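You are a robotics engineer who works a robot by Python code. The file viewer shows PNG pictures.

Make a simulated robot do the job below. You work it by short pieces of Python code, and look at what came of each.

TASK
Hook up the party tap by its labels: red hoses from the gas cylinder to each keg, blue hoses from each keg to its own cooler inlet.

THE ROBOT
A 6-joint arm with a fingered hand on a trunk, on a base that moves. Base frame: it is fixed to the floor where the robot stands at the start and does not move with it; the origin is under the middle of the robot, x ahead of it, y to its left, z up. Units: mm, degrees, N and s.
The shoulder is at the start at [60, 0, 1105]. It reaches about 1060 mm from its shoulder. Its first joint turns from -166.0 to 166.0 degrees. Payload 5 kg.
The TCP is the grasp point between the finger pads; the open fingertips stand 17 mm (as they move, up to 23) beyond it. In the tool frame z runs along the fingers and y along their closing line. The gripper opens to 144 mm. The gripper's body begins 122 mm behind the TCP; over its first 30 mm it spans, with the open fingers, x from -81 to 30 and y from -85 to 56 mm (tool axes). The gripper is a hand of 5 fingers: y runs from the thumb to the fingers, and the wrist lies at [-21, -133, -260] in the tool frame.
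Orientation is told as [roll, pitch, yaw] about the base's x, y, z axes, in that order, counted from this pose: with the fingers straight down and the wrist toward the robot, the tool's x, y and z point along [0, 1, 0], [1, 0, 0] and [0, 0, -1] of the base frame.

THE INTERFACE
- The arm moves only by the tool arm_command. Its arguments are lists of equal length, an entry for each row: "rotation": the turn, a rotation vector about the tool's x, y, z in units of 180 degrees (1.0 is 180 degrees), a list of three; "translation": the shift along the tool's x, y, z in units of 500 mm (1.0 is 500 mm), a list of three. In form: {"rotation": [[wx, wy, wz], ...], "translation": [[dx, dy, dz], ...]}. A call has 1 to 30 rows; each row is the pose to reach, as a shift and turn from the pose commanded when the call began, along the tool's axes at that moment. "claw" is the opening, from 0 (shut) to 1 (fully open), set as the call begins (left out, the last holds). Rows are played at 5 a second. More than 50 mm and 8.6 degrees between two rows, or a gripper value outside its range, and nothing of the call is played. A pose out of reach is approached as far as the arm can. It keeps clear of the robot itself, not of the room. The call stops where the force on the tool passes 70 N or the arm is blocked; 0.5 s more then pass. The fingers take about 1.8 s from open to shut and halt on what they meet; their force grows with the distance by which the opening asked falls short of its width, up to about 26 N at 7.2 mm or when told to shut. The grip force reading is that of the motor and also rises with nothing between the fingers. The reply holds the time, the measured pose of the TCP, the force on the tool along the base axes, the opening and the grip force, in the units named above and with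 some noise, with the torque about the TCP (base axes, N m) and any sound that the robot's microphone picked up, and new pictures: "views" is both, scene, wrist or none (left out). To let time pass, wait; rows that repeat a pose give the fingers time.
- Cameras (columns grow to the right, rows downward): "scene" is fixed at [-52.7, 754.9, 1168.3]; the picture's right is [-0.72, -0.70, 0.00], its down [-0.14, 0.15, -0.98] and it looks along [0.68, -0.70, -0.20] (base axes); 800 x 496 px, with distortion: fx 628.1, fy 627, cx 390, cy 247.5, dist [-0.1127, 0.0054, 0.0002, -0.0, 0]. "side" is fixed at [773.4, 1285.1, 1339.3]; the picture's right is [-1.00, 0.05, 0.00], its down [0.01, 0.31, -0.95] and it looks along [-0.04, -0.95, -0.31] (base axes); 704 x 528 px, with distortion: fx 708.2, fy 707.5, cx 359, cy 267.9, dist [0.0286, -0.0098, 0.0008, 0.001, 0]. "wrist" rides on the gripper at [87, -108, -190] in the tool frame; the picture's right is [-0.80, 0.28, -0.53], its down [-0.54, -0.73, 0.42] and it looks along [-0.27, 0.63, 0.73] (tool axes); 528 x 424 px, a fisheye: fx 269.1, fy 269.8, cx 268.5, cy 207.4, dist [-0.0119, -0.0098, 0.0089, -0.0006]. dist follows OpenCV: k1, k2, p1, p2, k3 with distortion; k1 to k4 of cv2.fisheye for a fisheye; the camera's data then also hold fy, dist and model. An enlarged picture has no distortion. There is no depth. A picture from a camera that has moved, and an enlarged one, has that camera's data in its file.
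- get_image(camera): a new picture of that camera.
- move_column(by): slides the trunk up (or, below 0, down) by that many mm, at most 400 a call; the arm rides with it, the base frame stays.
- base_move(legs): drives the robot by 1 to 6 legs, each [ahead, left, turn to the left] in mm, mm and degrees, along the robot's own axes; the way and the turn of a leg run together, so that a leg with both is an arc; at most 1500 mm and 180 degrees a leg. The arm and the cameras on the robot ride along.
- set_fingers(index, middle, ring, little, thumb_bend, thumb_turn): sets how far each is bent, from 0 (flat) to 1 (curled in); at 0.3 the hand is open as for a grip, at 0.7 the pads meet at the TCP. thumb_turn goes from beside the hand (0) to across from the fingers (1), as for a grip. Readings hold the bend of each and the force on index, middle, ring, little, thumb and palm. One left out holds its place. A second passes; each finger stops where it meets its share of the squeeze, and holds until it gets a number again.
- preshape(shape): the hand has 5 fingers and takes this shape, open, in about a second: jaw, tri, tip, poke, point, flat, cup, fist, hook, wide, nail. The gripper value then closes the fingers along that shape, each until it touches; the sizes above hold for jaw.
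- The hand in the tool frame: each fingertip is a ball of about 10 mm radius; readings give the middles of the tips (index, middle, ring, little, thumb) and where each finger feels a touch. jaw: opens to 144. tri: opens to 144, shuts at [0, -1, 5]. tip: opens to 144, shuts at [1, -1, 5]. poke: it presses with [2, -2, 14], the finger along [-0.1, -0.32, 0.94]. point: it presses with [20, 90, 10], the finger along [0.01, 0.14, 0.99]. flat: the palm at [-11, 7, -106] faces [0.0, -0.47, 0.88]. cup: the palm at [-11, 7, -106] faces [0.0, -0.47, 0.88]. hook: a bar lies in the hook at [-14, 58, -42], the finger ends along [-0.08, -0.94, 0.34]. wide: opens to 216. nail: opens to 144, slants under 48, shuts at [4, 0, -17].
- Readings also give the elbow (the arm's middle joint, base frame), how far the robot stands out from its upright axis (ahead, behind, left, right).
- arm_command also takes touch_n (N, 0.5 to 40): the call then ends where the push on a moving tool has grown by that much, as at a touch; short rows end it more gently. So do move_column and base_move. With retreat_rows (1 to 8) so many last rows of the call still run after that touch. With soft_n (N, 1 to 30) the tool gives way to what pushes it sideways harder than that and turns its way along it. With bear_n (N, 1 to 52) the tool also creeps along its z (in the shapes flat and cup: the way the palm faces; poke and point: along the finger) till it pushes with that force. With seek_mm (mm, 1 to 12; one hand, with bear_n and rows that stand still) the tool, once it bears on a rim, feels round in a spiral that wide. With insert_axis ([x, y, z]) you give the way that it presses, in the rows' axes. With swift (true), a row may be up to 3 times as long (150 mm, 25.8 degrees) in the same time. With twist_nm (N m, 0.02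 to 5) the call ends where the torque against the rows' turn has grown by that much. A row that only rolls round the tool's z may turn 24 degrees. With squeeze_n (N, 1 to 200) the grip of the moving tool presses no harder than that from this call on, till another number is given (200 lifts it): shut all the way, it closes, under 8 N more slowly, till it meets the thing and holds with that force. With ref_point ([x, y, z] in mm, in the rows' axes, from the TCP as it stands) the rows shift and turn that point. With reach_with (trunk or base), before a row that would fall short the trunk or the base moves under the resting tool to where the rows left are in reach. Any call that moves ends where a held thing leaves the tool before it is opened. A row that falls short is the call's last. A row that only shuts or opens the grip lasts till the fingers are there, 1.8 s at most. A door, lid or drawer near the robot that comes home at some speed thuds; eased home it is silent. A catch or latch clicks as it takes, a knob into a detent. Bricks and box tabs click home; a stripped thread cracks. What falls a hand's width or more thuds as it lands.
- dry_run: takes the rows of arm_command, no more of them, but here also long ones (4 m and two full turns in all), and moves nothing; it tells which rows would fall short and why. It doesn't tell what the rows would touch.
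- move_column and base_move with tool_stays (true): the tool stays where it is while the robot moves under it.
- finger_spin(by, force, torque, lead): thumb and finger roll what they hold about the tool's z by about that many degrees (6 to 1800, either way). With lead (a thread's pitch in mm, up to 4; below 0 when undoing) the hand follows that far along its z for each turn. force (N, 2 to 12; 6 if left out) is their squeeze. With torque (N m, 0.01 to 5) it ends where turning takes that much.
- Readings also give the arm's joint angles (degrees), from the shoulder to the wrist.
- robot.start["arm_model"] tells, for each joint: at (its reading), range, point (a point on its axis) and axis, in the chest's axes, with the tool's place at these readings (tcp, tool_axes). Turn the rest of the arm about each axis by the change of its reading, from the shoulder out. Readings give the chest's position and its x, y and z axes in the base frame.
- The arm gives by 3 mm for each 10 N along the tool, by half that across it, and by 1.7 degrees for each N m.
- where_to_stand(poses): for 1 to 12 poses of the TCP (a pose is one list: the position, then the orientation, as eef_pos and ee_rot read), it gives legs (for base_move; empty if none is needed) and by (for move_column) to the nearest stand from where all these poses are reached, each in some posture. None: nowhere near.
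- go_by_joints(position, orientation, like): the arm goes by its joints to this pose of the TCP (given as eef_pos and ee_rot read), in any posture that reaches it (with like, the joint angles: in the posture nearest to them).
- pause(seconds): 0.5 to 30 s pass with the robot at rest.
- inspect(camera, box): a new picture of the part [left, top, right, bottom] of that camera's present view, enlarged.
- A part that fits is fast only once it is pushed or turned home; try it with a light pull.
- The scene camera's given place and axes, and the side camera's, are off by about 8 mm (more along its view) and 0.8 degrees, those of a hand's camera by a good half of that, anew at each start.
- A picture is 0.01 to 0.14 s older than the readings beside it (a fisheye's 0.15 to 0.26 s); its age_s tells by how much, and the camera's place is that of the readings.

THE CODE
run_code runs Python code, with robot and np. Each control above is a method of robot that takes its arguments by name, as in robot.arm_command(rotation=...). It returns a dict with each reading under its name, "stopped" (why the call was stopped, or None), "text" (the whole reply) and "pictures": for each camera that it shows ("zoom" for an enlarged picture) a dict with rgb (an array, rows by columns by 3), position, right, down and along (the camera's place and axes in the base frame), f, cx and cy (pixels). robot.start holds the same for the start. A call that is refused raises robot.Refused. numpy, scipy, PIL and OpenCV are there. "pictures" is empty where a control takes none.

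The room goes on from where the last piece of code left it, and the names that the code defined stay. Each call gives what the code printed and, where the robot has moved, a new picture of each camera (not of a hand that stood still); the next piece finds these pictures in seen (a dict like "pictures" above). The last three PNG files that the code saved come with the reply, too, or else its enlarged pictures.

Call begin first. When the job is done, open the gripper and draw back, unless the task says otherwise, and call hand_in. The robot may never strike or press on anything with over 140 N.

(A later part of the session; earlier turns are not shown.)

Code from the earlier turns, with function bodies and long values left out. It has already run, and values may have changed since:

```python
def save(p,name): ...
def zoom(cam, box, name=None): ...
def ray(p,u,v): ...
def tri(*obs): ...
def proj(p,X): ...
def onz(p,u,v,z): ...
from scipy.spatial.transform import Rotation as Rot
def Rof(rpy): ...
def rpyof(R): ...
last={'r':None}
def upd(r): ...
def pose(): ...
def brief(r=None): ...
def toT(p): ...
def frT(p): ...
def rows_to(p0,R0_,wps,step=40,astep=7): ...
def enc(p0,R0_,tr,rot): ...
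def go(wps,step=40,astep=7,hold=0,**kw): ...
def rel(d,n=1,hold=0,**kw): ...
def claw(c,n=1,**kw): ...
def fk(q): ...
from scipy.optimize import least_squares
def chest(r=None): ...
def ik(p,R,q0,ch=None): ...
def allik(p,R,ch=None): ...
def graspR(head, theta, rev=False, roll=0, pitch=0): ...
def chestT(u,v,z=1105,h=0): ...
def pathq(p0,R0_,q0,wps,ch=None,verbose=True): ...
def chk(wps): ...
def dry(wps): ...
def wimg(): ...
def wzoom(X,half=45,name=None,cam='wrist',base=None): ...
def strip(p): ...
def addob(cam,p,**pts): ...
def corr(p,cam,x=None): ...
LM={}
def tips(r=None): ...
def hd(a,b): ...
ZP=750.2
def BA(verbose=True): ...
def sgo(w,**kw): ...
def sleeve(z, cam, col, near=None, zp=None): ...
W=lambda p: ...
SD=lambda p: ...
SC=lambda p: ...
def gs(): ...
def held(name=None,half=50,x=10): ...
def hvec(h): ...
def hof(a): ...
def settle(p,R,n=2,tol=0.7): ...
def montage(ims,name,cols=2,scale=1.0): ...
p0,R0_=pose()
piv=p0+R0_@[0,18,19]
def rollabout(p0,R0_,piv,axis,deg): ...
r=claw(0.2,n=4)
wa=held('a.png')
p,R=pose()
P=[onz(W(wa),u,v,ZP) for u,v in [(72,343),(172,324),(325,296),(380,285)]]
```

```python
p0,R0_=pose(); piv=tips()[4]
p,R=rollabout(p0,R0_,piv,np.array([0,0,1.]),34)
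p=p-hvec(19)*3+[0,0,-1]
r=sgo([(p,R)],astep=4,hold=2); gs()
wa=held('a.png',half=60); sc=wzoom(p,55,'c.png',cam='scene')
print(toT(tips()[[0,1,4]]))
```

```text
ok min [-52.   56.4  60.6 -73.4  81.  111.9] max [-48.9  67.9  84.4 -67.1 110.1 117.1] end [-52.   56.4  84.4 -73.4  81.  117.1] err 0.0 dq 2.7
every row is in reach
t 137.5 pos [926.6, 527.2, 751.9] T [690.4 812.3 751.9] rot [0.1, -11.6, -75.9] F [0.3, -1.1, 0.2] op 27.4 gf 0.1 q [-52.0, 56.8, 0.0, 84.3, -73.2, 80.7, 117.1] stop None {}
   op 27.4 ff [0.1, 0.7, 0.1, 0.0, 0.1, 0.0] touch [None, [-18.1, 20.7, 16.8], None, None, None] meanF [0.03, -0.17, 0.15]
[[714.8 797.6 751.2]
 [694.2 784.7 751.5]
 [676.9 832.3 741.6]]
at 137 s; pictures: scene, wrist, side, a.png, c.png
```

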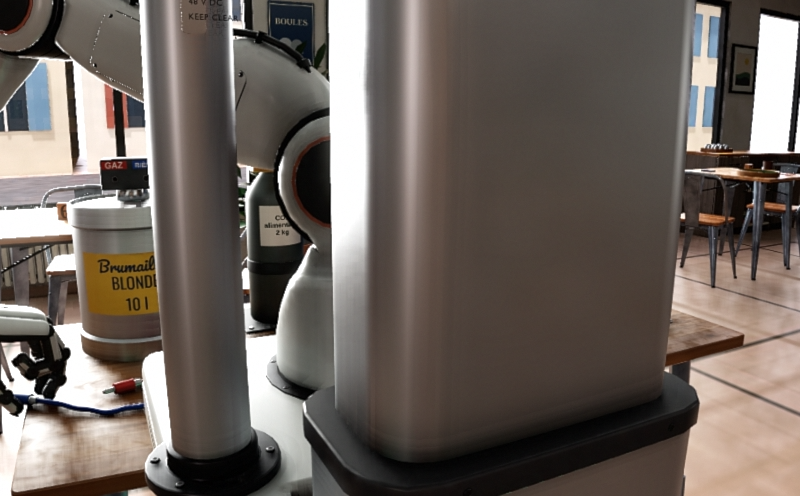

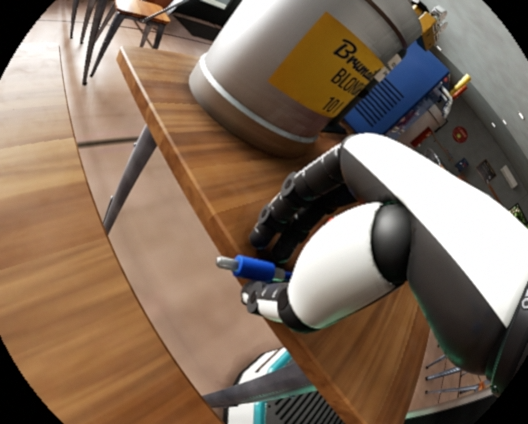

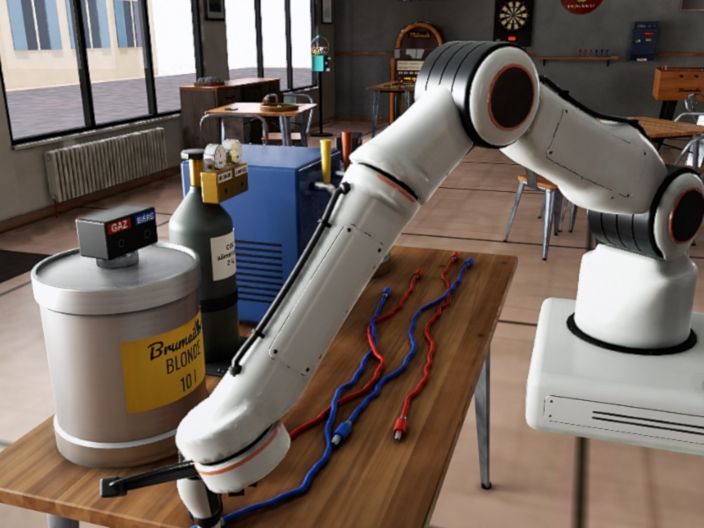

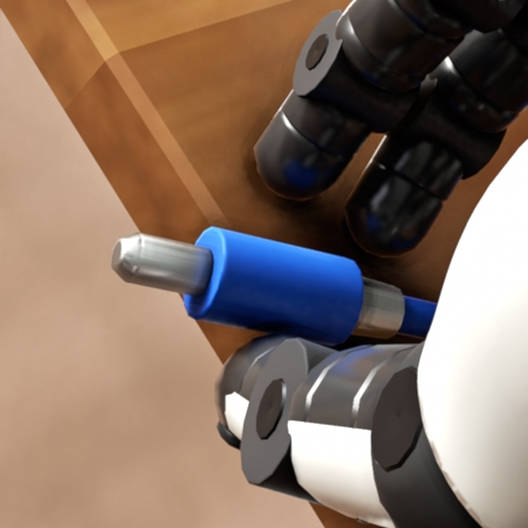

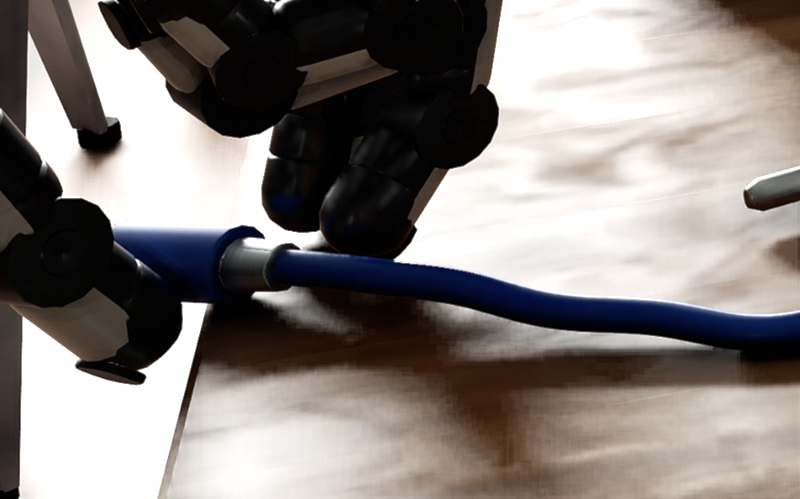

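```python
p,R=pose()
P=[onz(W(wa),u,v,ZP) for u,v in [(118,258),(202,271),(345,301),(402,312)]]
for X in P: print(toT(X),R.T@(X-p),np.linalg.norm(X-P[0]))
print(hof(P[0]-P[3]))
r=rel([0,0,2],n=1,hold=1); brief()
r=claw(0.0,n=8,squeeze_n=7); brief(); gs(); print(r['fingertips'])
wa=held('a.png',half=60); sc=wzoom(p,55,'c.png',cam='scene')
```

```text
[712.  853.2 750.2] [ 40.8 -21.7  -2.6] 0.0
[702.4 838.3 750.2] [ 24.5 -14.9  -1.3] 17.78793366347384
[682.3 810.6 750.2] [-7.7 -3.4  1. ] 52.01668734306201
[673.5 798.  750.2] [-22.1   2.    2.1] 67.35698204071846
35.0976999276704
t 138.1 pos [927.3, 526.8, 754.0] T [691.2 812.2 754. ] rot [0.0, -11.6, -76.0] F [-0.2, 0.6, 0.6] op 27.4 gf 0.2 q [-52.0, 56.7, 0.0, 84.3, -73.2, 80.9, 116.9] stop None {}
t 140.3 pos [927.3, 527.0, 754.4] T [691.1 812.4 754.4] rot [0.1, -11.6, -76.0] F [-0.1, 1.5, 2.6] op 8.7 gf 7.0 q [-52.0, 56.6, 0.0, 84.3, -73.2, 80.9, 116.9] stop None {}
   op 8.7 ff [4.9, 3.6, 0.0, 0.0, 9.0, 0.0] touch [[12.7, 7.5, 5.8], [-13.2, 8.7, 7.5], None, None, [1.5, -9.8, 6.7]] meanF [0.15, 0.76, 0.86]
[[12.8, 13.7, 6.2], [-12.5, 16.2, 5.7], [-35.5, -8.2, -91.6], [-51.6, -8.7, -99.5], [0.2, -17.8, 5.6]]
at 140 s; pictures: scene, wrist, side, a.png, c.png
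```

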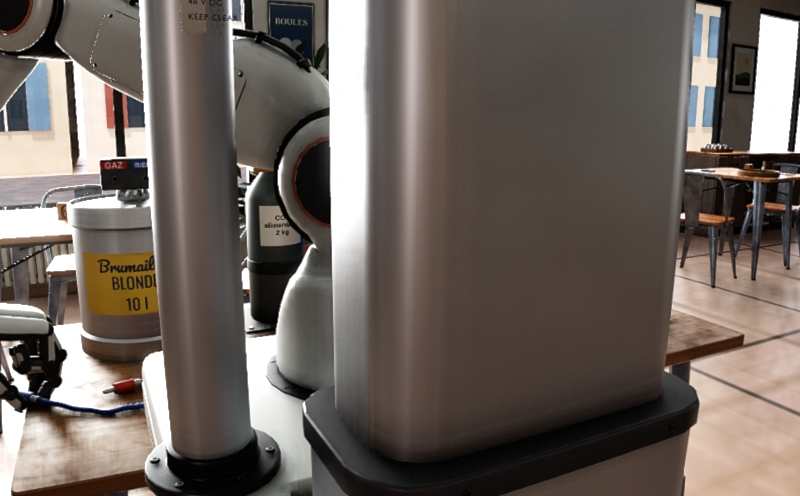

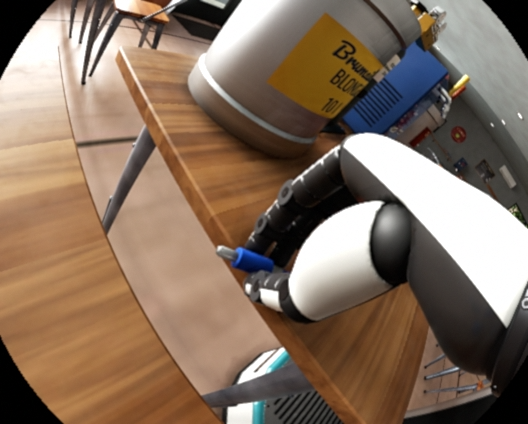

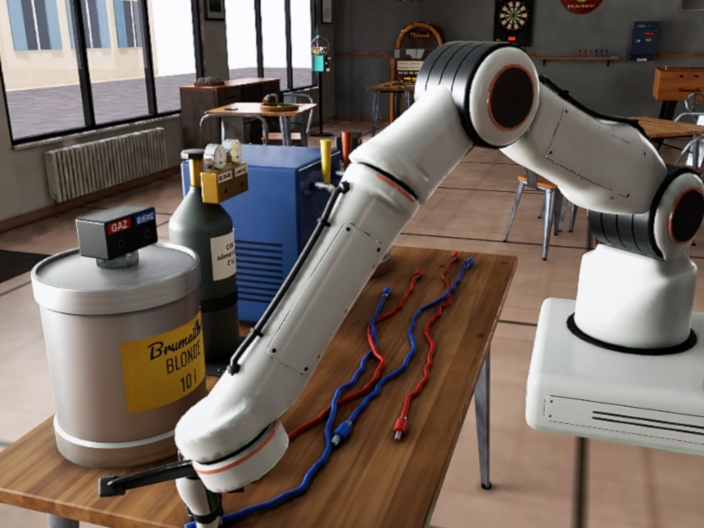

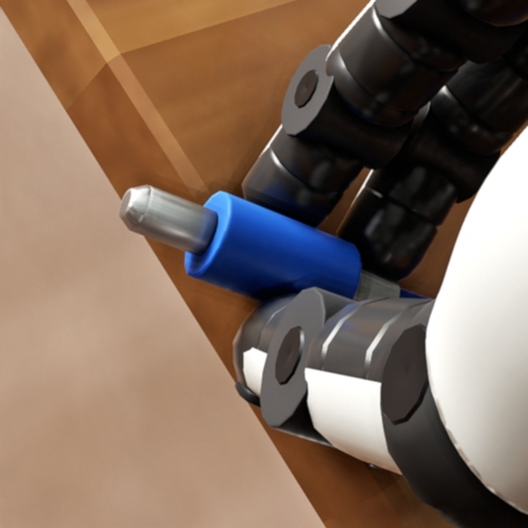

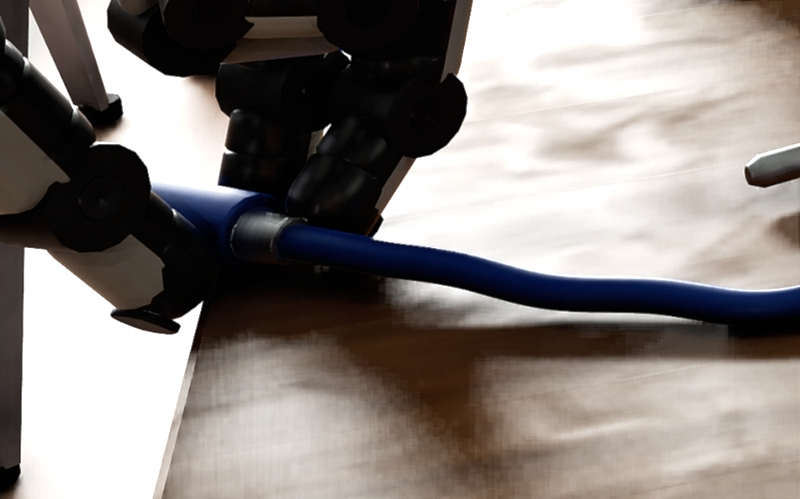

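```python
r=rel([0,0,20],n=3,hold=0,squeeze_n=10); gs()
r=sgo([(frT([680,720,800]),graspR(40,0))],step=30,astep=7,hold=2); gs(); print(r['fingertips'])
p,R=pose()
wa=held('a.png'); sc=wzoom(p,50,'c.png',cam='scene'); sb=wzoom(p,45,'b.png',cam='side')
```

```text
op 7.4 ff [5.3, 4.6, 0.0, 0.0, 10.2, 0.1] touch [[12.6, 7.8, 4.5], [-12.6, 8.2, 5.3], None, None, [2.0, -8.7, 6.7]] meanF None
 ok min [-51.2  31.8  89.9 -79.9  43.2 116.6] max [-39.5  51.4 117.9 -73.3  77.5 118.5] end [-39.5  31.8 117.9 -79.9  43.2 117.7] err 0.0 dq 4.1
every row is in reach
t 142.8 pos [885.9, 445.3, 799.7] T [680.2 721.4 799.7] rot [0.1, 0.1, -50.2] F [0.1, -0.1, -0.9] op 7.4 gf 9.9 q [-39.7, 31.9, 0.0, 117.6, -79.5, 43.3, 117.6] stop None {}
   op 7.4 ff [5.9, 3.5, 0.0, 0.1, 10.3, 0.1] touch [[11.8, 6.8, 5.9], [-12.8, 7.0, 6.5], None, None, [1.9, -8.3, 5.7]] meanF [0.51, -0.05, -0.25]
[[12.8, 13.7, 6.2], [-12.3, 15.2, 4.6], [-36.1, -5.9, -92.6], [-52.3, -8.1, -99.9], [0.9, -17.1, 4.6]]
at 143 s; pictures: scene, wrist, side, a.png, c.png, b.png
```

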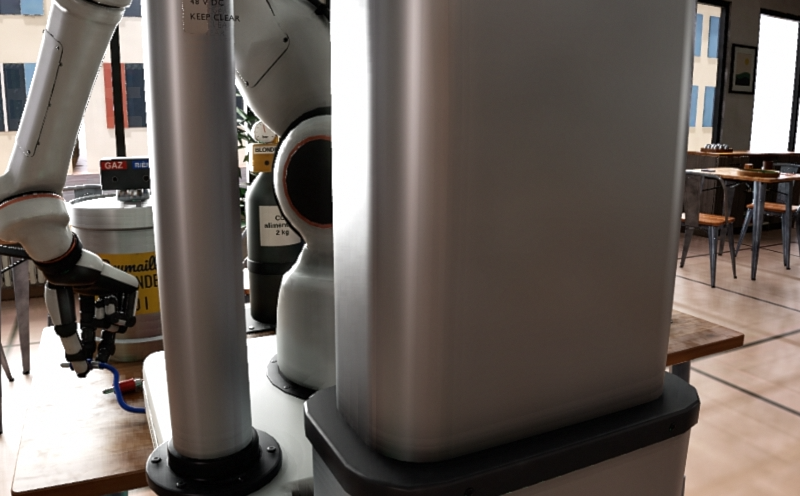

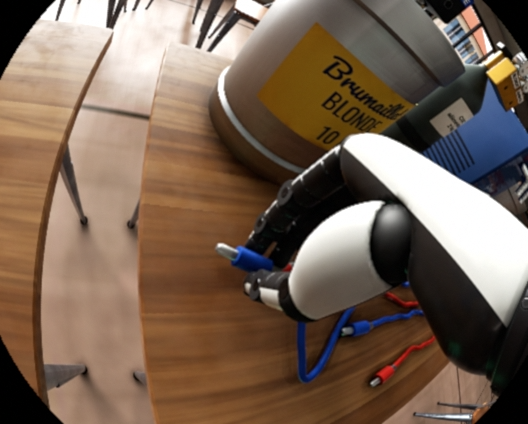

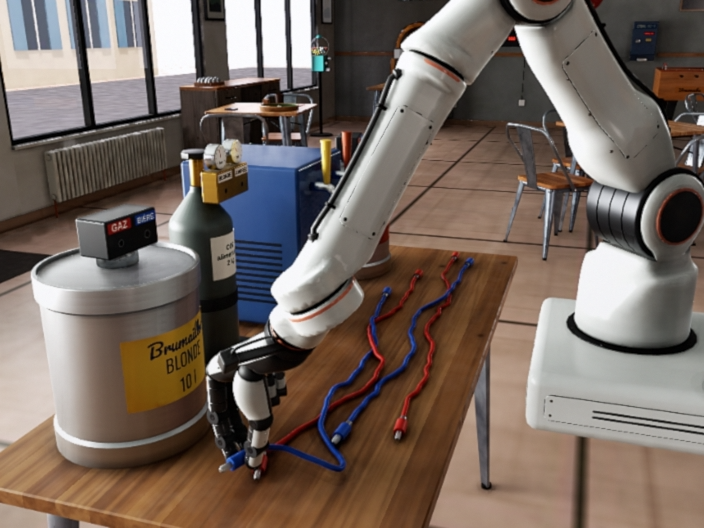

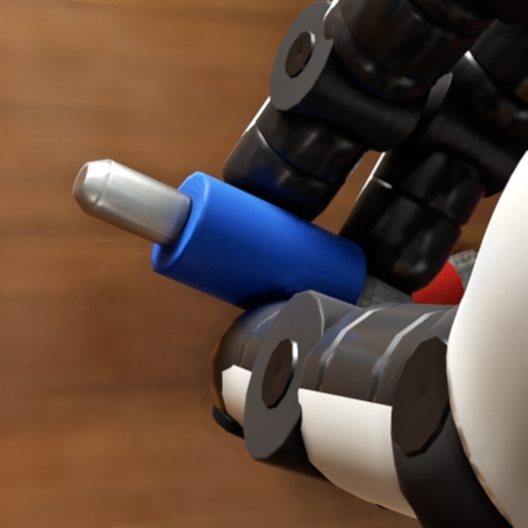

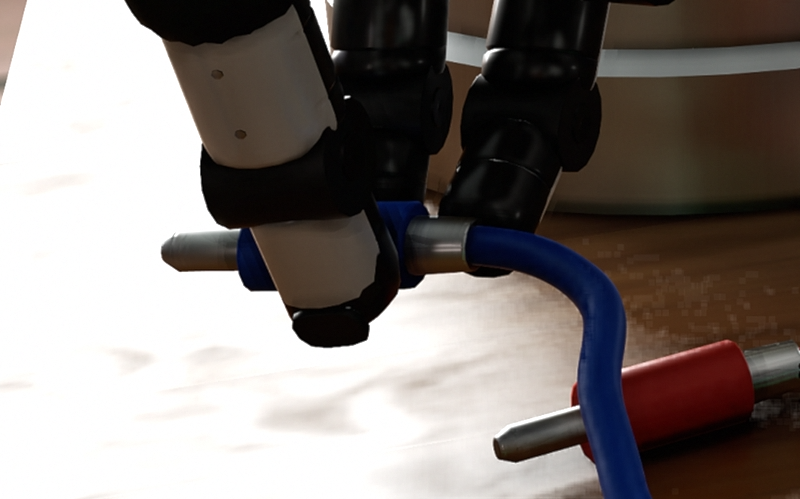

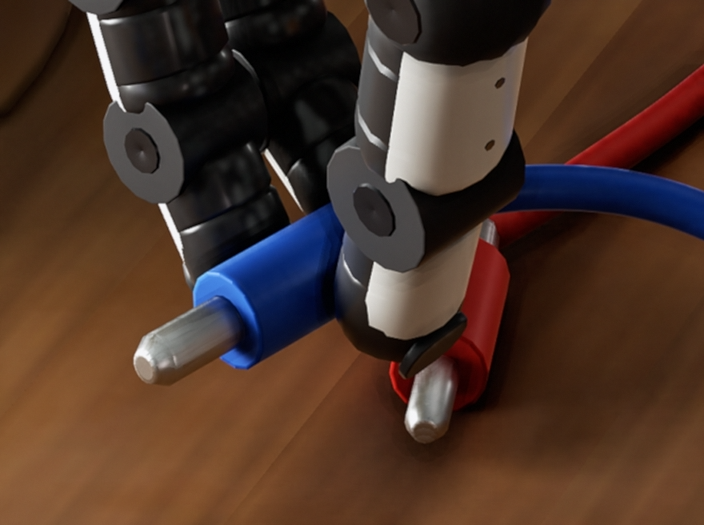

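```python
def fitplug(obs_,x0,off=None):
    # obs_: list of (pic, u, v, s) ; s = distance behind the tip or None (anywhere on the axis)
    def res(x):
        t=x[:3];h,e=np.radians(x[3:5]);a=np.array([np.cos(h)*np.cos(e),np.sin(h)*np.cos(e),np.sin(e)]);out=[]
        for p,u,v,s in obs_:
            o,d=ray(p,u,v)
            if s is None:
                n=np.cross(d,a);n/=np.linalg.norm(n);out+=[(t-o)@n]
            else: out+=list(np.cross(t-a*s-o,d))
        return np.array(out)
    s=least_squares(res,x0);x=s.x;h,e=np.radians(x[3:5])
    return x[:3],np.array([np.cos(h)*np.cos(e),np.sin(h)*np.cos(e),np.sin(e)]),np.abs(s.fun).max()
OFF=frT([-2.2,-2.1,0])
def SDo(p): q=SD(p);q['position']=q['position']+OFF;return q
def SCo(p): q=SC(p);q['position']=q['position']+OFF;return q
p,R=pose()
t,a,e=fitplug([(W(wa),82,181,0),(W(wa),178,222,18),(SCo(sc),162,250,0),(SCo(sc),468,246,62),(SDo(sb),146,367,0),(SDo(sb),226,320,18)],np.r_[p+R@[40,0,5],40,0])
print('tool tip',R.T@(t-p),'dir',np.round(R.T@a,3).tolist(),e)
r=sgo([(frT([690,670,930]),graspR(20,0,pitch=20)),(frT([710,620,1075]),graspR(-15,0,pitch=20))],step=25,astep=5,hold=2); gs()
p,R=pose()
wa=held('a.png'); wb=wzoom((LM['K1gas']+LM['K1beer'])/2,50,'b.png'); print(proj(W(wb),[LM['K1gas'],LM['K1beer']])); sb=wzoom(p,55,'c.png',cam='side')
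```

```text
tool tip [43.1 -6.8  4.5] dir [0.99, -0.141, -0.013] 1.5933071762801383
 ok min [-39.1   7.  108.2 -80.5  43.2 117.2] max [-34.4  29.7 130.  -68.3  87.5 135.5] end [-34.4   8.1 108.2 -68.9  87.5 117.2] err 0.0 dq 3.8
every row is in reach
t 145.9 pos [878.4, 340.5, 1075.0] T [ 709.   620.4 1075. ] rot [20.2, 0.2, -104.9] F [0.6, -1.0, -0.3] op 8.1 gf 9.9 q [-34.6, 8.0, 0.0, 108.4, -68.9, 87.4, 117.4] stop None {}
   op 8.1 ff [6.4, 3.9, 0.1, 0.0, 10.9, 0.1] touch [[11.2, 7.2, 4.5], [-12.4, 8.4, 5.6], None, None, [2.2, -9.1, 5.7]] meanF [-0.4, -0.19, 0.25]
[[200.9 337.9]
 [379.1 217.3]]
at 146 s; pictures: scene, wrist, side, a.png, b.png, c.png
```

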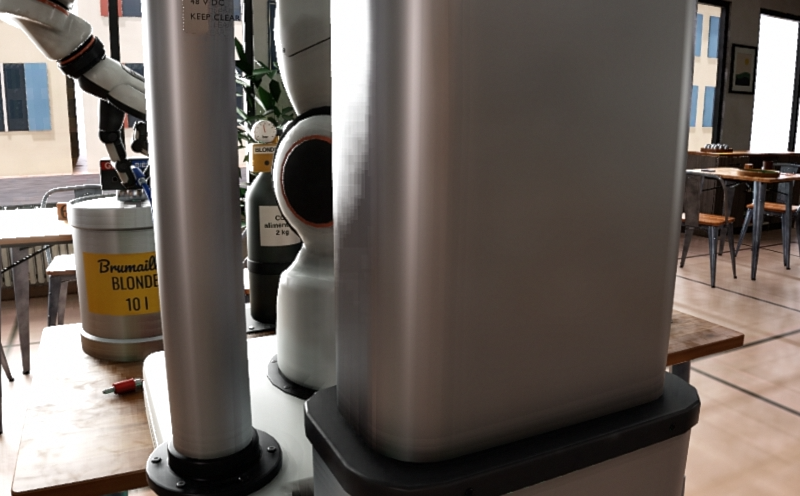

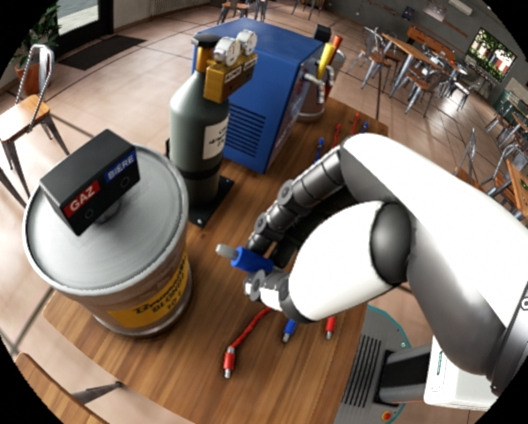

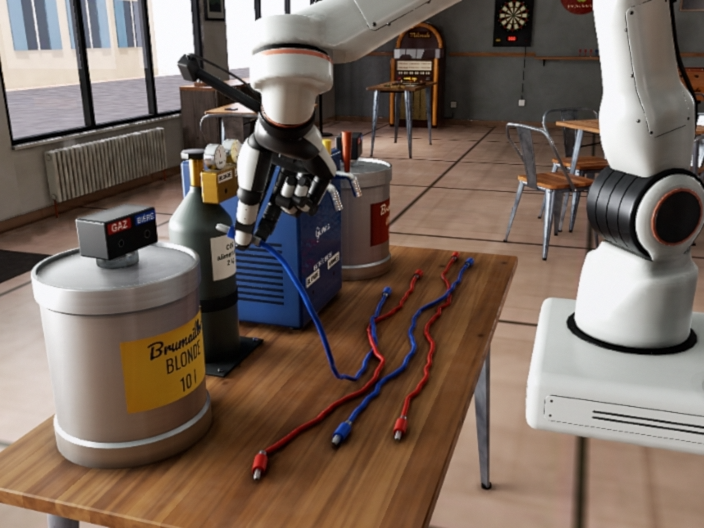

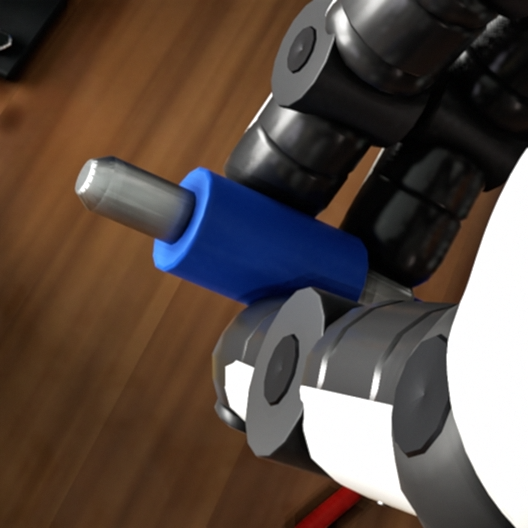

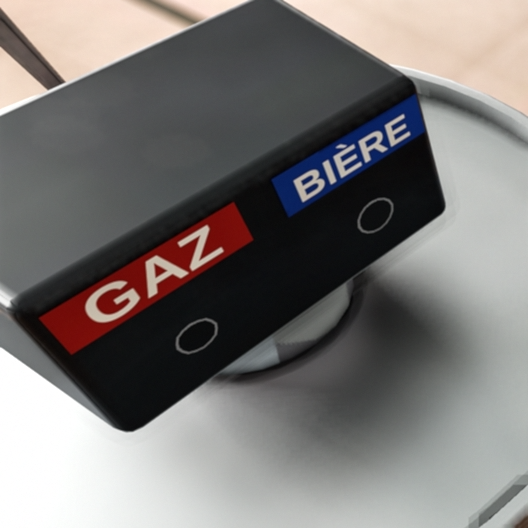

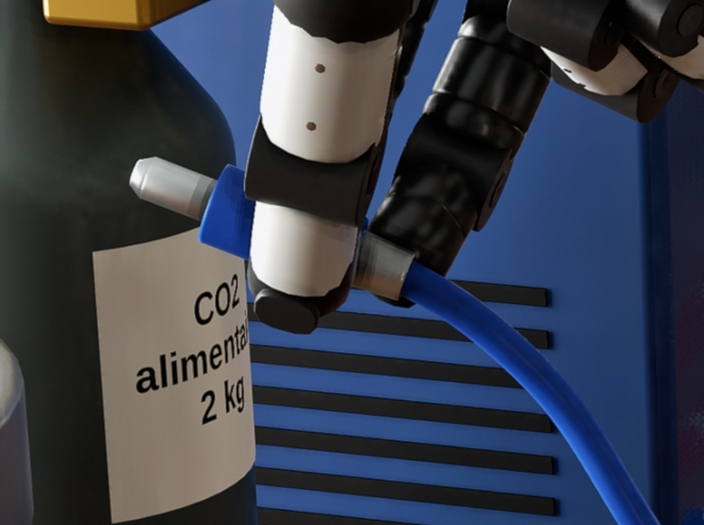

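```python
OFF=np.zeros(3)
p,R=pose()
sk=onz(W(wb),375.5,215.5,LM['K1beer'][2]); print(toT(sk),toT(LM['K1beer']),toT(onz(W(wb),196.5,336,LM['K1gas'][2])),toT(LM['K1gas']))
t,a,e=fitplug([(W(wa),86,177,0),(W(wa),180,218,18),(SDo(sb),133,173,0),(SDo(sb),218,204,18),(SDo(sb),408,278,62)],np.r_[p+R@[40,0,5],-15,20])
tt,at=R.T@(t-p),R.T@a
print('tool tip',tt,'dir',np.round(at,3).tolist(),e)
def plugpose(tipw,head,tt,at,Rnom,elev=0):
    # hand pose near Rnom that puts the held plug's tip at tipw, pointing along head
    aw=hvec(head)*np.cos(np.radians(elev))+np.array([0,0,np.sin(np.radians(elev))]);b=Rnom@at
    ax=np.cross(b,aw);s=np.linalg.norm(ax)
    Q=Rot.from_rotvec(ax/max(s,1e-9)*np.arctan2(s,b@aw)).as_matrix();R=Q@Rnom
    return np.array(tipw)-R@tt,R
HK1=-27.2; ak=hvec(HK1); Rn=graspR(HK1,0,roll=-10)
w=[plugpose(sk-ak*70+[0,0,8],HK1,tt,at,Rn),plugpose(sk-ak*14,HK1,tt,at,Rn)]
chk(w+[plugpose(sk+ak*25,HK1,tt,at,Rn)]); dry(w+[plugpose(sk+ak*25,HK1,tt,at,Rn)])
r=sgo(w,step=25,astep=5,hold=3); gs(); print('target',w[-1][0],rpyof(w[-1][1]))
p,R=pose()
wa=held('a.png',half=60,x=30); sb=wzoom(sk-ak*25,45,'b.png',cam='side'); sc=wzoom(sk,40,'c.png',cam='scene')
```

```text
[ 885.2  599.4 1056.6] [ 884.   599.4 1056.6] [ 892.   653.  1056.5] [ 890.7  653.  1056.5]
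tool tip [44.7 -6.2  4. ] dir [0.985, -0.168, -0.029] 0.7744632352300442
 ok min [-33.3   9.6  34.5 -75.4  89.1  65.4] max [-17.3  53.9 105.4 -59.9 139.5 114.8] end [-17.3  53.9  34.5 -75.4 139.5  65.4] err 0.0 dq 10.5
every row is in reach
 ok min [-33.3   9.6  52.8 -66.9  89.1  77.6] max [-18.6  43.1 105.4 -59.9 127.8 114.8] end [-18.6  43.1  52.8 -66.2 127.8  77.6] err 0.0 dq 6.0
every row is in reach
t 148.9 pos [983.9, 286.6, 1062.1] T [ 826.5  605.8 1062.1] rot [-3.2, 9.3, -126.9] F [-0.6, 0.6, 0.3] op 8.3 gf 10.1 q [-18.8, 43.3, 0.0, 52.7, -66.8, 128.1, 77.3] stop None {}
   op 8.3 ff [6.3, 4.3, 0.1, 0.0, 11.0, 0.0] touch [[10.9, 6.4, 5.7], [-13.7, 8.0, 6.0], None, None, [1.8, -9.5, 6.3]] meanF [0.77, 0.01, -0.21]
target [ 984.5  287.9 1062.1] [  -3.3    9.7 -127. ]
at 149 s; pictures: scene, wrist, side, a.png, b.png, c.png
```

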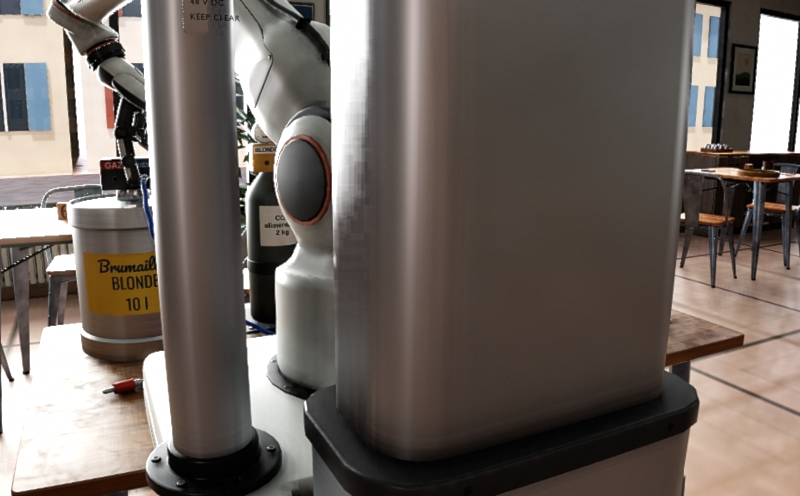

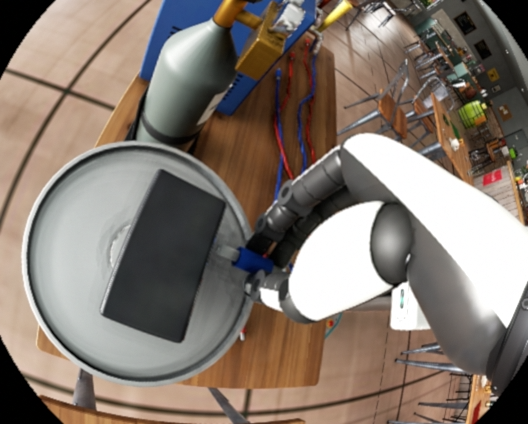

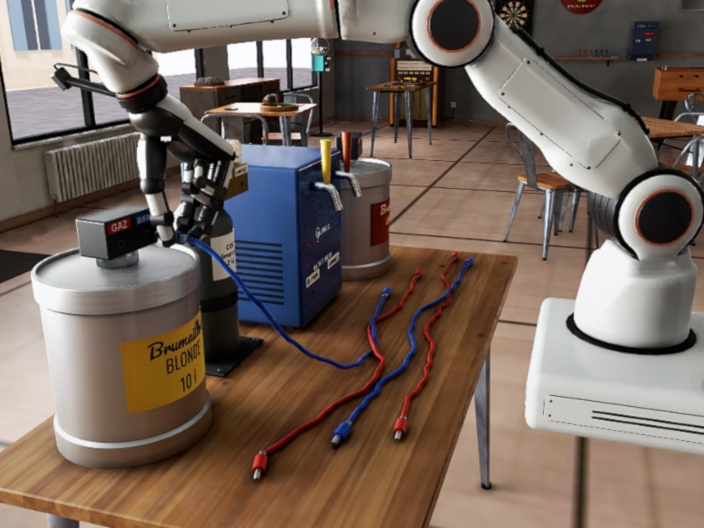

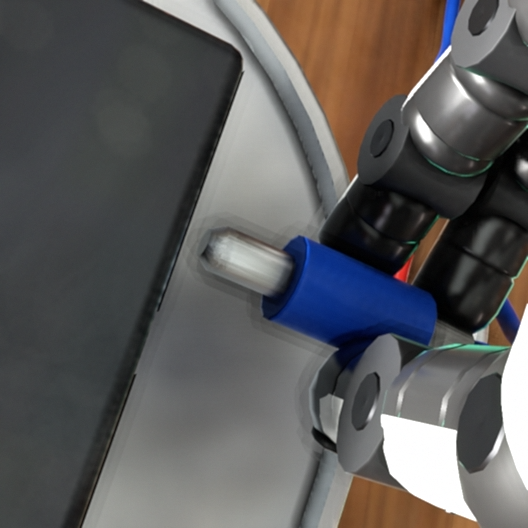

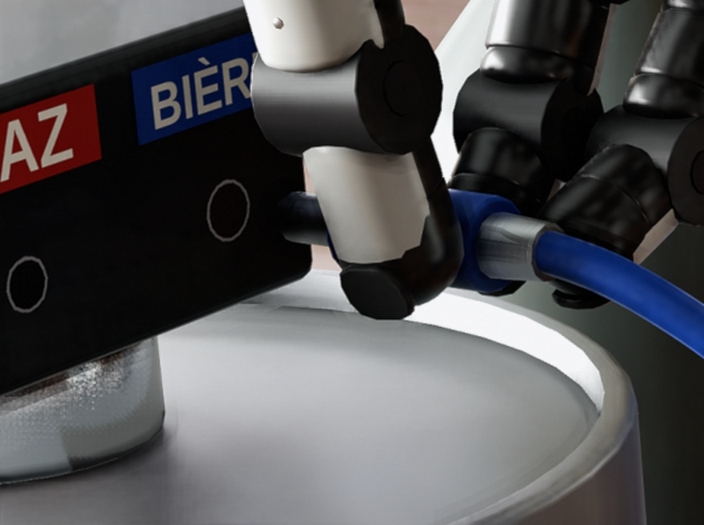

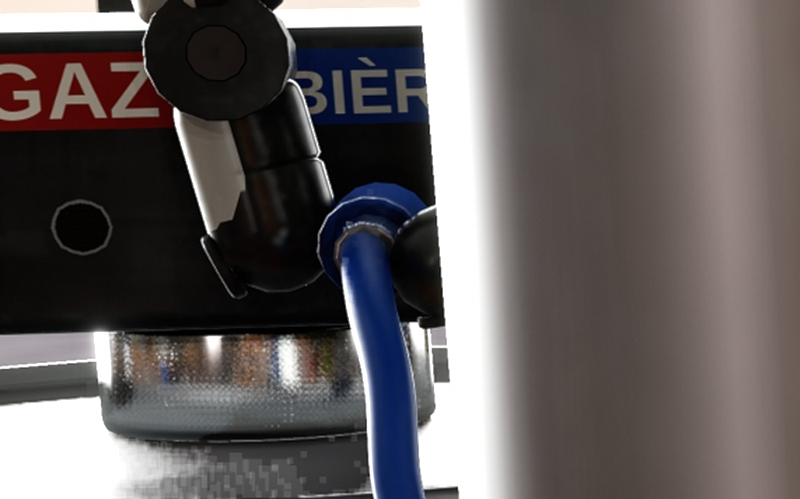

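```python
L=np.array([sk-ak*s for s in (0,14,32,64,76)])
print('side',proj(SD(sb),L),proj(SD(sb),[LM['K1beer'],LM['K1gas']]))
print('scene',proj(SC(sc),L),proj(SC(sc),[LM['K1beer'],LM['K1gas']]))
print('wrist',proj(W(wa),L))
t,a,e=fitplug([(W(wa),205,247,0),(W(wa),290,277,18),(SDo(sb),280,216,0),(SDo(sb),545,255,62),(SCo(sc),370,246,50)],np.r_[sk-ak*14,-27,0])
def sockrel(t,a,sk,head):
    ak=hvec(head);lf=hvec(head+90)
    d=t-sk; print('tip rel socket: along %.1f left %.1f up %.1f | yaw err %.1f elev %.1f'%(d@ak,d@lf,d[2],hof(a)-head,np.degrees(np.arcsin(a[2]))))
sockrel(t,a,LM['K1beer'],HK1);sockrel(t,a,sk,HK1);print(e)
```

```text
side [[222.8 210.1]
 [282.2 218.4]
 [359.4 229.1]
 [499.4 248.5]
 [552.8 255.8]] [[228.4 210.7]
 [ 26.5 284.9]]
scene [[394.5 217.9]
 [390.8 225.1]
 [385.9 234.6]
 [376.9 252.2]
 [373.3 259. ]] [[395.  218.5]
 [ 81.5 226.6]]
wrist [[138.2 217.8]
 [203.9 244.9]
 [283.6 277.7]
 [413.7 331.3]
 [458.9 349.9]]
tip rel socket: along -12.9 left 0.4 up 0.9 | yaw err -1.2 elev -0.1
tip rel socket: along -14.1 left 0.2 up 0.9 | yaw err -1.2 elev -0.1
1.0360049605298798
at 149 s; pictures: none, as the robot has not moved
```

```python
r=rel(ak*22+[0,0,-0.5],n=8,touch_n=5,squeeze_n=14); brief(); gs()
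p,R=pose(); print('tip along',(p+R@tt-sk)@ak)
sb=wzoom(sk-ak*25,45,'b.png',cam='side'); wa=held('a.png',half=60,x=30)
```

```text
t 151.6 pos [1004.0, 277.6, 1060.5] T [ 848.5  604.2 1060.5] rot [-3.1, 9.3, -126.9] F [-0.8, -0.4, 0.8] op 6.5 gf 13.8 q [-18.1, 48.3, 0.0, 44.4, -70.5, 133.0, 72.3] stop stopped in row 8: the force on the tool changed by as much as was asked; the commanded pose now lies on the row's line, as far along as the tool got {}
   op 6.5 ff [8.2, 5.4, 0.1, 0.0, 13.6, 0.0] touch [[11.5, 7.0, 4.7], [-13.3, 7.9, 5.8], None, None, [1.4, -8.9, 5.1]] meanF None
tip along 8.008267058245389
at 152 s; pictures: scene, wrist, side, b.png, a.png
```

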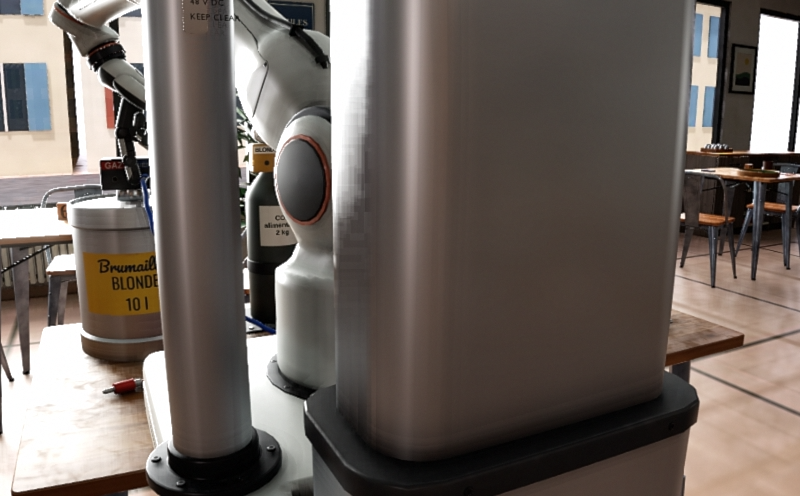

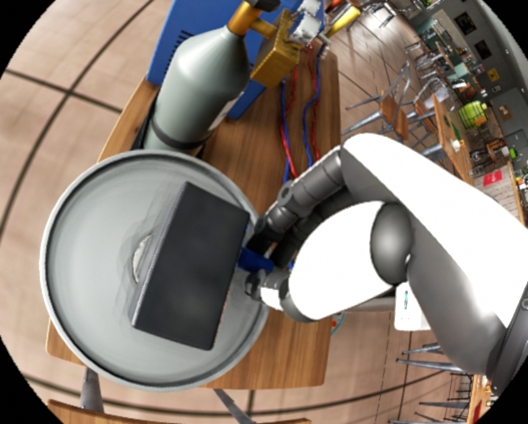

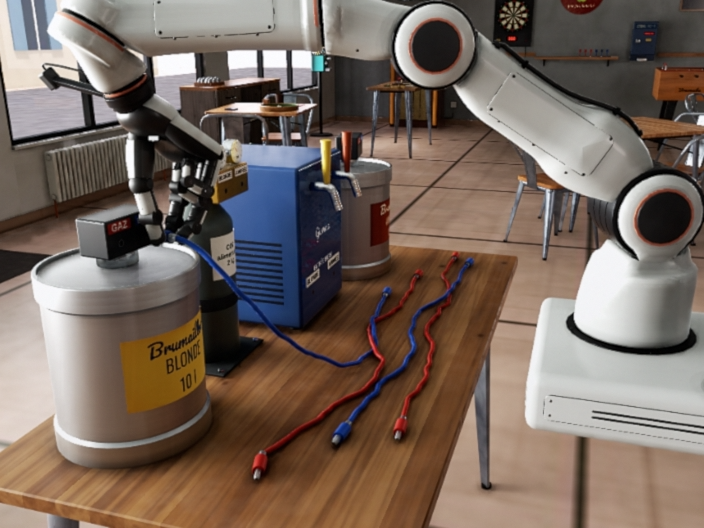

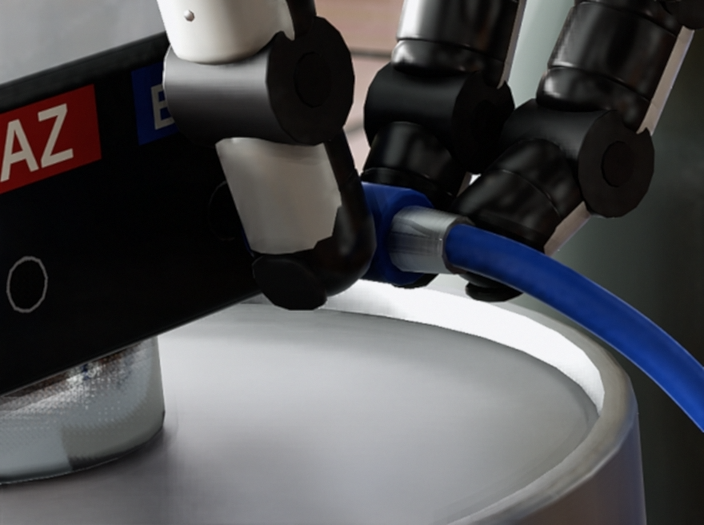

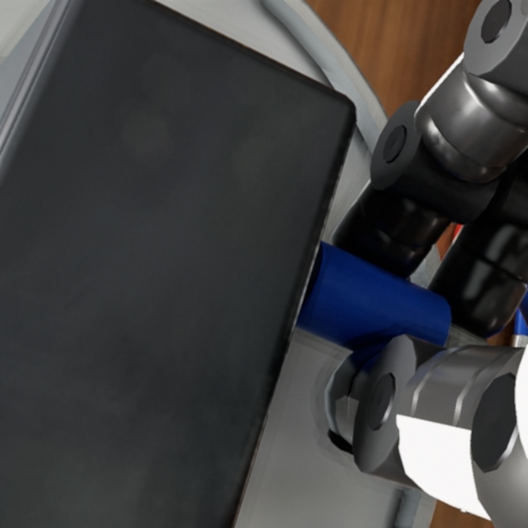

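```python
r=rel(ak*14,n=10,touch_n=18,squeeze_n=200); brief(); gs()
p,R=pose(); print('tip along',(p+R@tt-sk)@ak)
sb=wzoom(sk-ak*25,45,'b.png',cam='side'); print(proj(SD(sb),[LM['K1beer']-ak*s for s in (0,32,44)]))
```

```text
t 154.4 pos [1011.8, 274.5, 1061.0] T [ 856.9  604.  1061. ] rot [-3.8, 9.3, -127.1] F [-13.7, 3.8, -1.0] op 6.5 gf 26.3 q [-17.6, 52.3, 0.0, 37.5, -74.3, 138.1, 67.1] stop None {}
   op 6.5 ff [14.5, 13.4, 0.1, 0.1, 24.4, 0.1] touch [[10.7, 6.7, 4.9], [-13.0, 8.4, 6.2], None, None, [-2.3, -8.1, 5.3]] meanF None
tip along 16.295117080890794
[[228.4 210.7]
 [365.1 229.6]
 [417.3 236.8]]
at 154 s; pictures: scene, wrist, side, b.png
```

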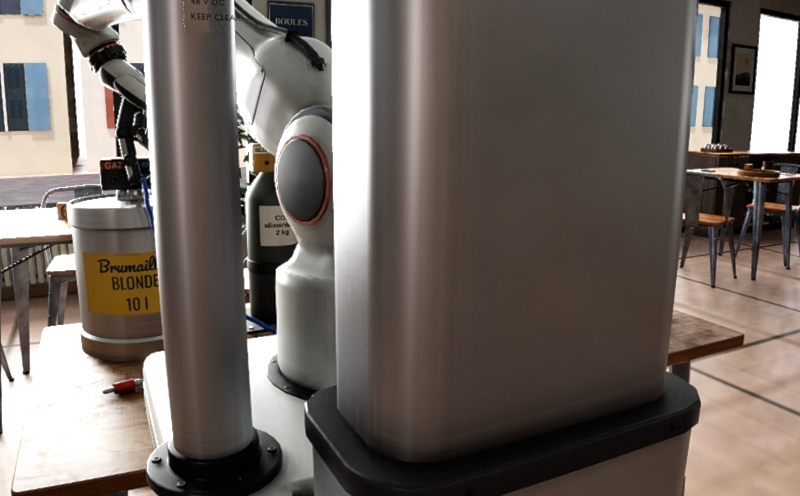

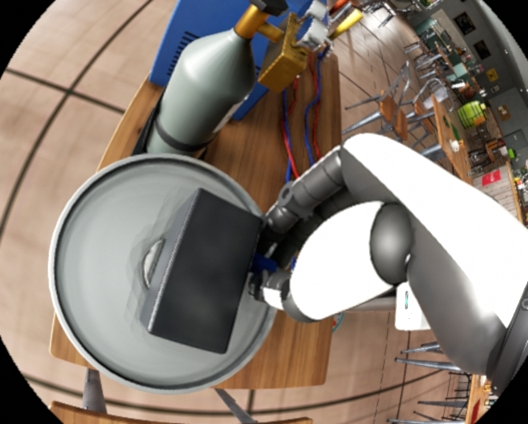

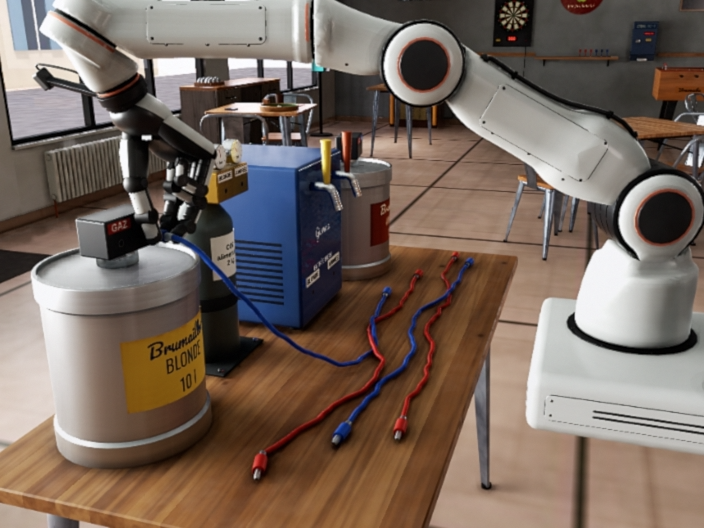

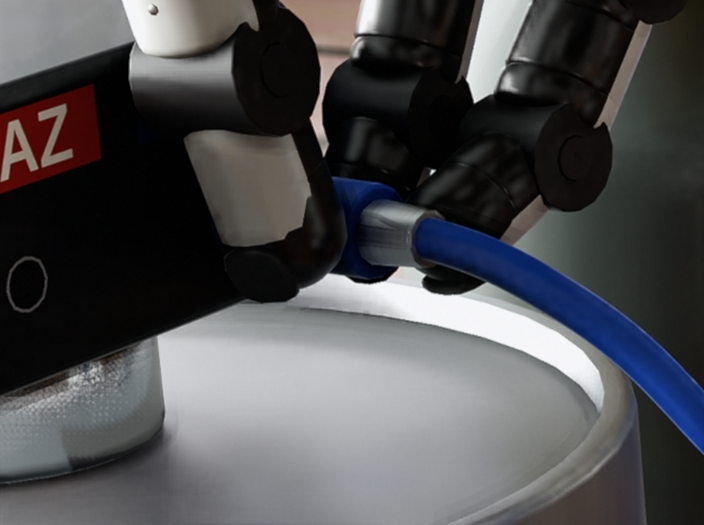

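```python
r=rel(ak*6,n=6,touch_n=12); brief(); gs(); print([l for l in r['text'].split('\n') if 'heard' in l or 'sound' in l])
p,R=pose(); print('tip along',(p+R@tt-sk)@ak)
sb=wzoom(sk-ak*25,45,'b.png',cam='side'); print(proj(SD(sb),[LM['K1beer']-ak*s for s in (0,32,44)]))
```

```text
t 155.8 pos [1017.1, 271.5, 1061.0] T [ 862.9  603.  1061. ] rot [-3.8, 9.3, -127.1] F [-17.0, 4.4, -2.4] op 6.5 gf 25.7 q [-17.4, 54.4, 0.0, 33.9, -76.5, 140.9, 64.3] stop None {'heard': 'snap'}
   op 6.5 ff [15.0, 15.4, 0.1, 0.0, 23.5, 0.0] touch [[10.6, 7.0, 4.7], [-12.6, 8.8, 5.9], None, None, [-2.4, -8.7, 5.2]] meanF None
['heard: snap']
tip along 22.380317640510913
[[228.4 210.7]
 [365.1 229.6]
 [417.3 236.8]]
at 156 s; pictures: scene, wrist, side, b.png
```

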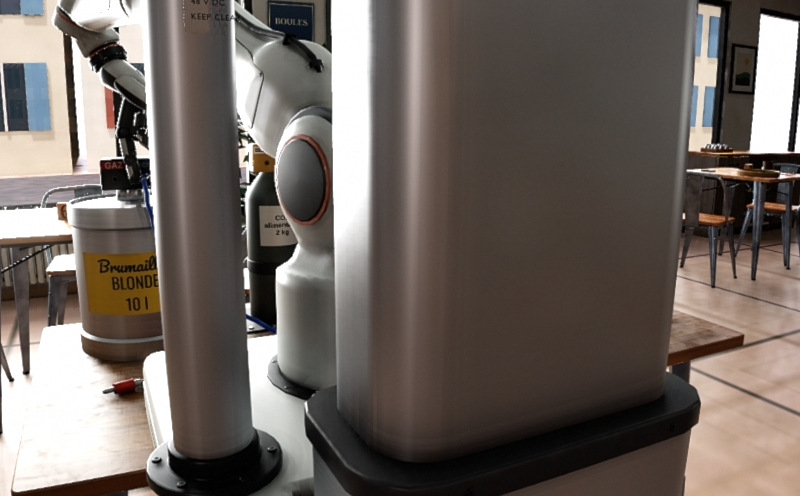

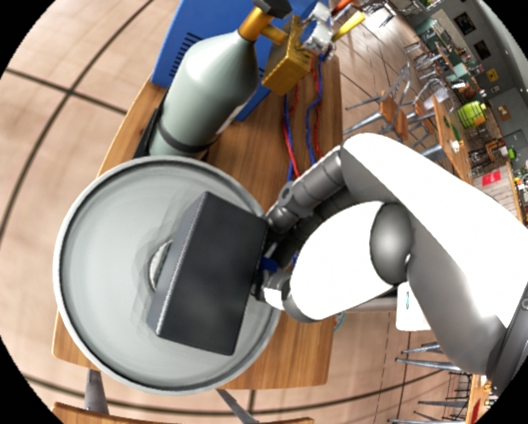

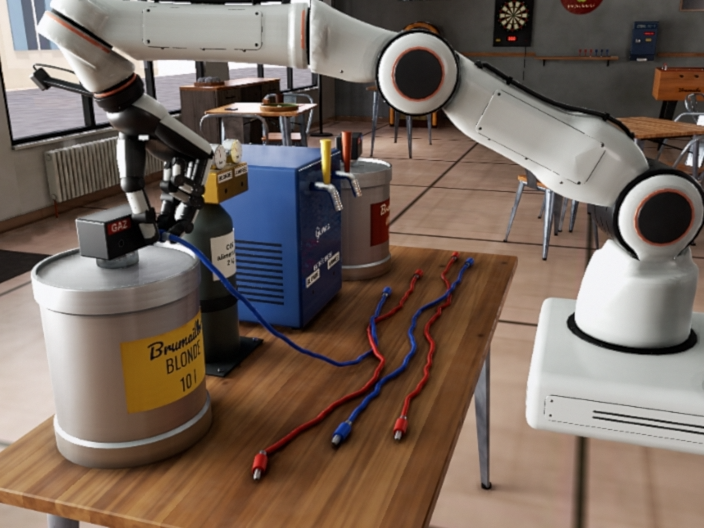

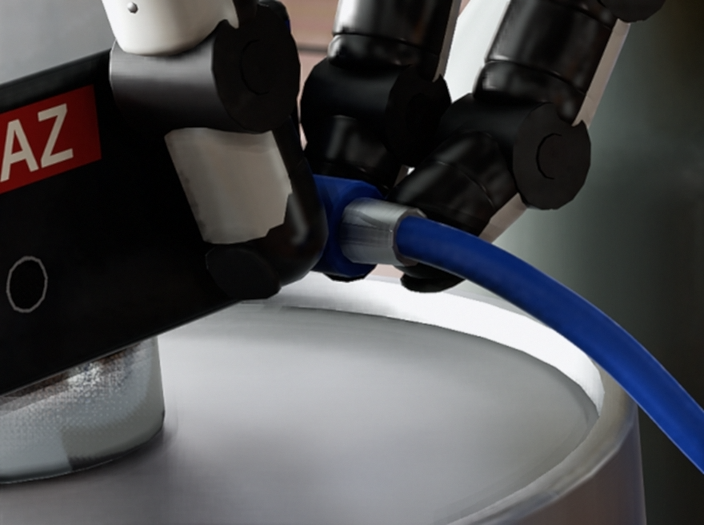

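```python
r=rel(-ak*7,n=4,hold=2); brief(); gs()
r=rel(-ak*3,n=3,hold=2,touch_n=5); brief(); gs()
sb=wzoom(sk-ak*25,45,'b.png',cam='side')
F=np.array(r['force']); print('pull',F@ak)
```

```text
t 157.1 pos [1015.5, 270.8, 1062.1] T [ 861.6  601.8 1062.1] rot [-3.3, 9.4, -126.8] F [2.0, -1.7, -3.1] op 6.4 gf 26.1 q [-17.6, 52.2, 0.0, 37.6, -74.1, 137.4, 67.5] stop None {}
   op 6.4 ff [13.5, 12.8, 0.0, 0.0, 25.4, 0.0] touch [[11.0, 7.5, 5.1], [-13.1, 8.1, 6.3], None, None, [-2.3, -8.8, 5.5]] meanF [1.79, -1.15, -2.13]
t 158.3 pos [1015.2, 270.8, 1062.3] T [ 861.4  601.7 1062.3] rot [-3.2, 9.4, -126.7] F [2.5, -1.0, -0.9] op 6.5 gf 26.7 q [-17.6, 52.0, 0.0, 37.9, -73.9, 137.1, 67.7] stop stopped in row 4: the force on the tool changed by as much as was asked; the commanded pose now lies on the row's line, as far along as the tool got {}
   op 6.5 ff [13.1, 12.5, 0.1, 0.0, 26.0, 0.0] touch [[11.1, 7.1, 5.5], [-13.5, 7.5, 6.0], None, None, [-1.1, -7.7, 6.1]] meanF None
pull 2.680638860286938
at 158 s; pictures: scene, wrist, side, b.png
```

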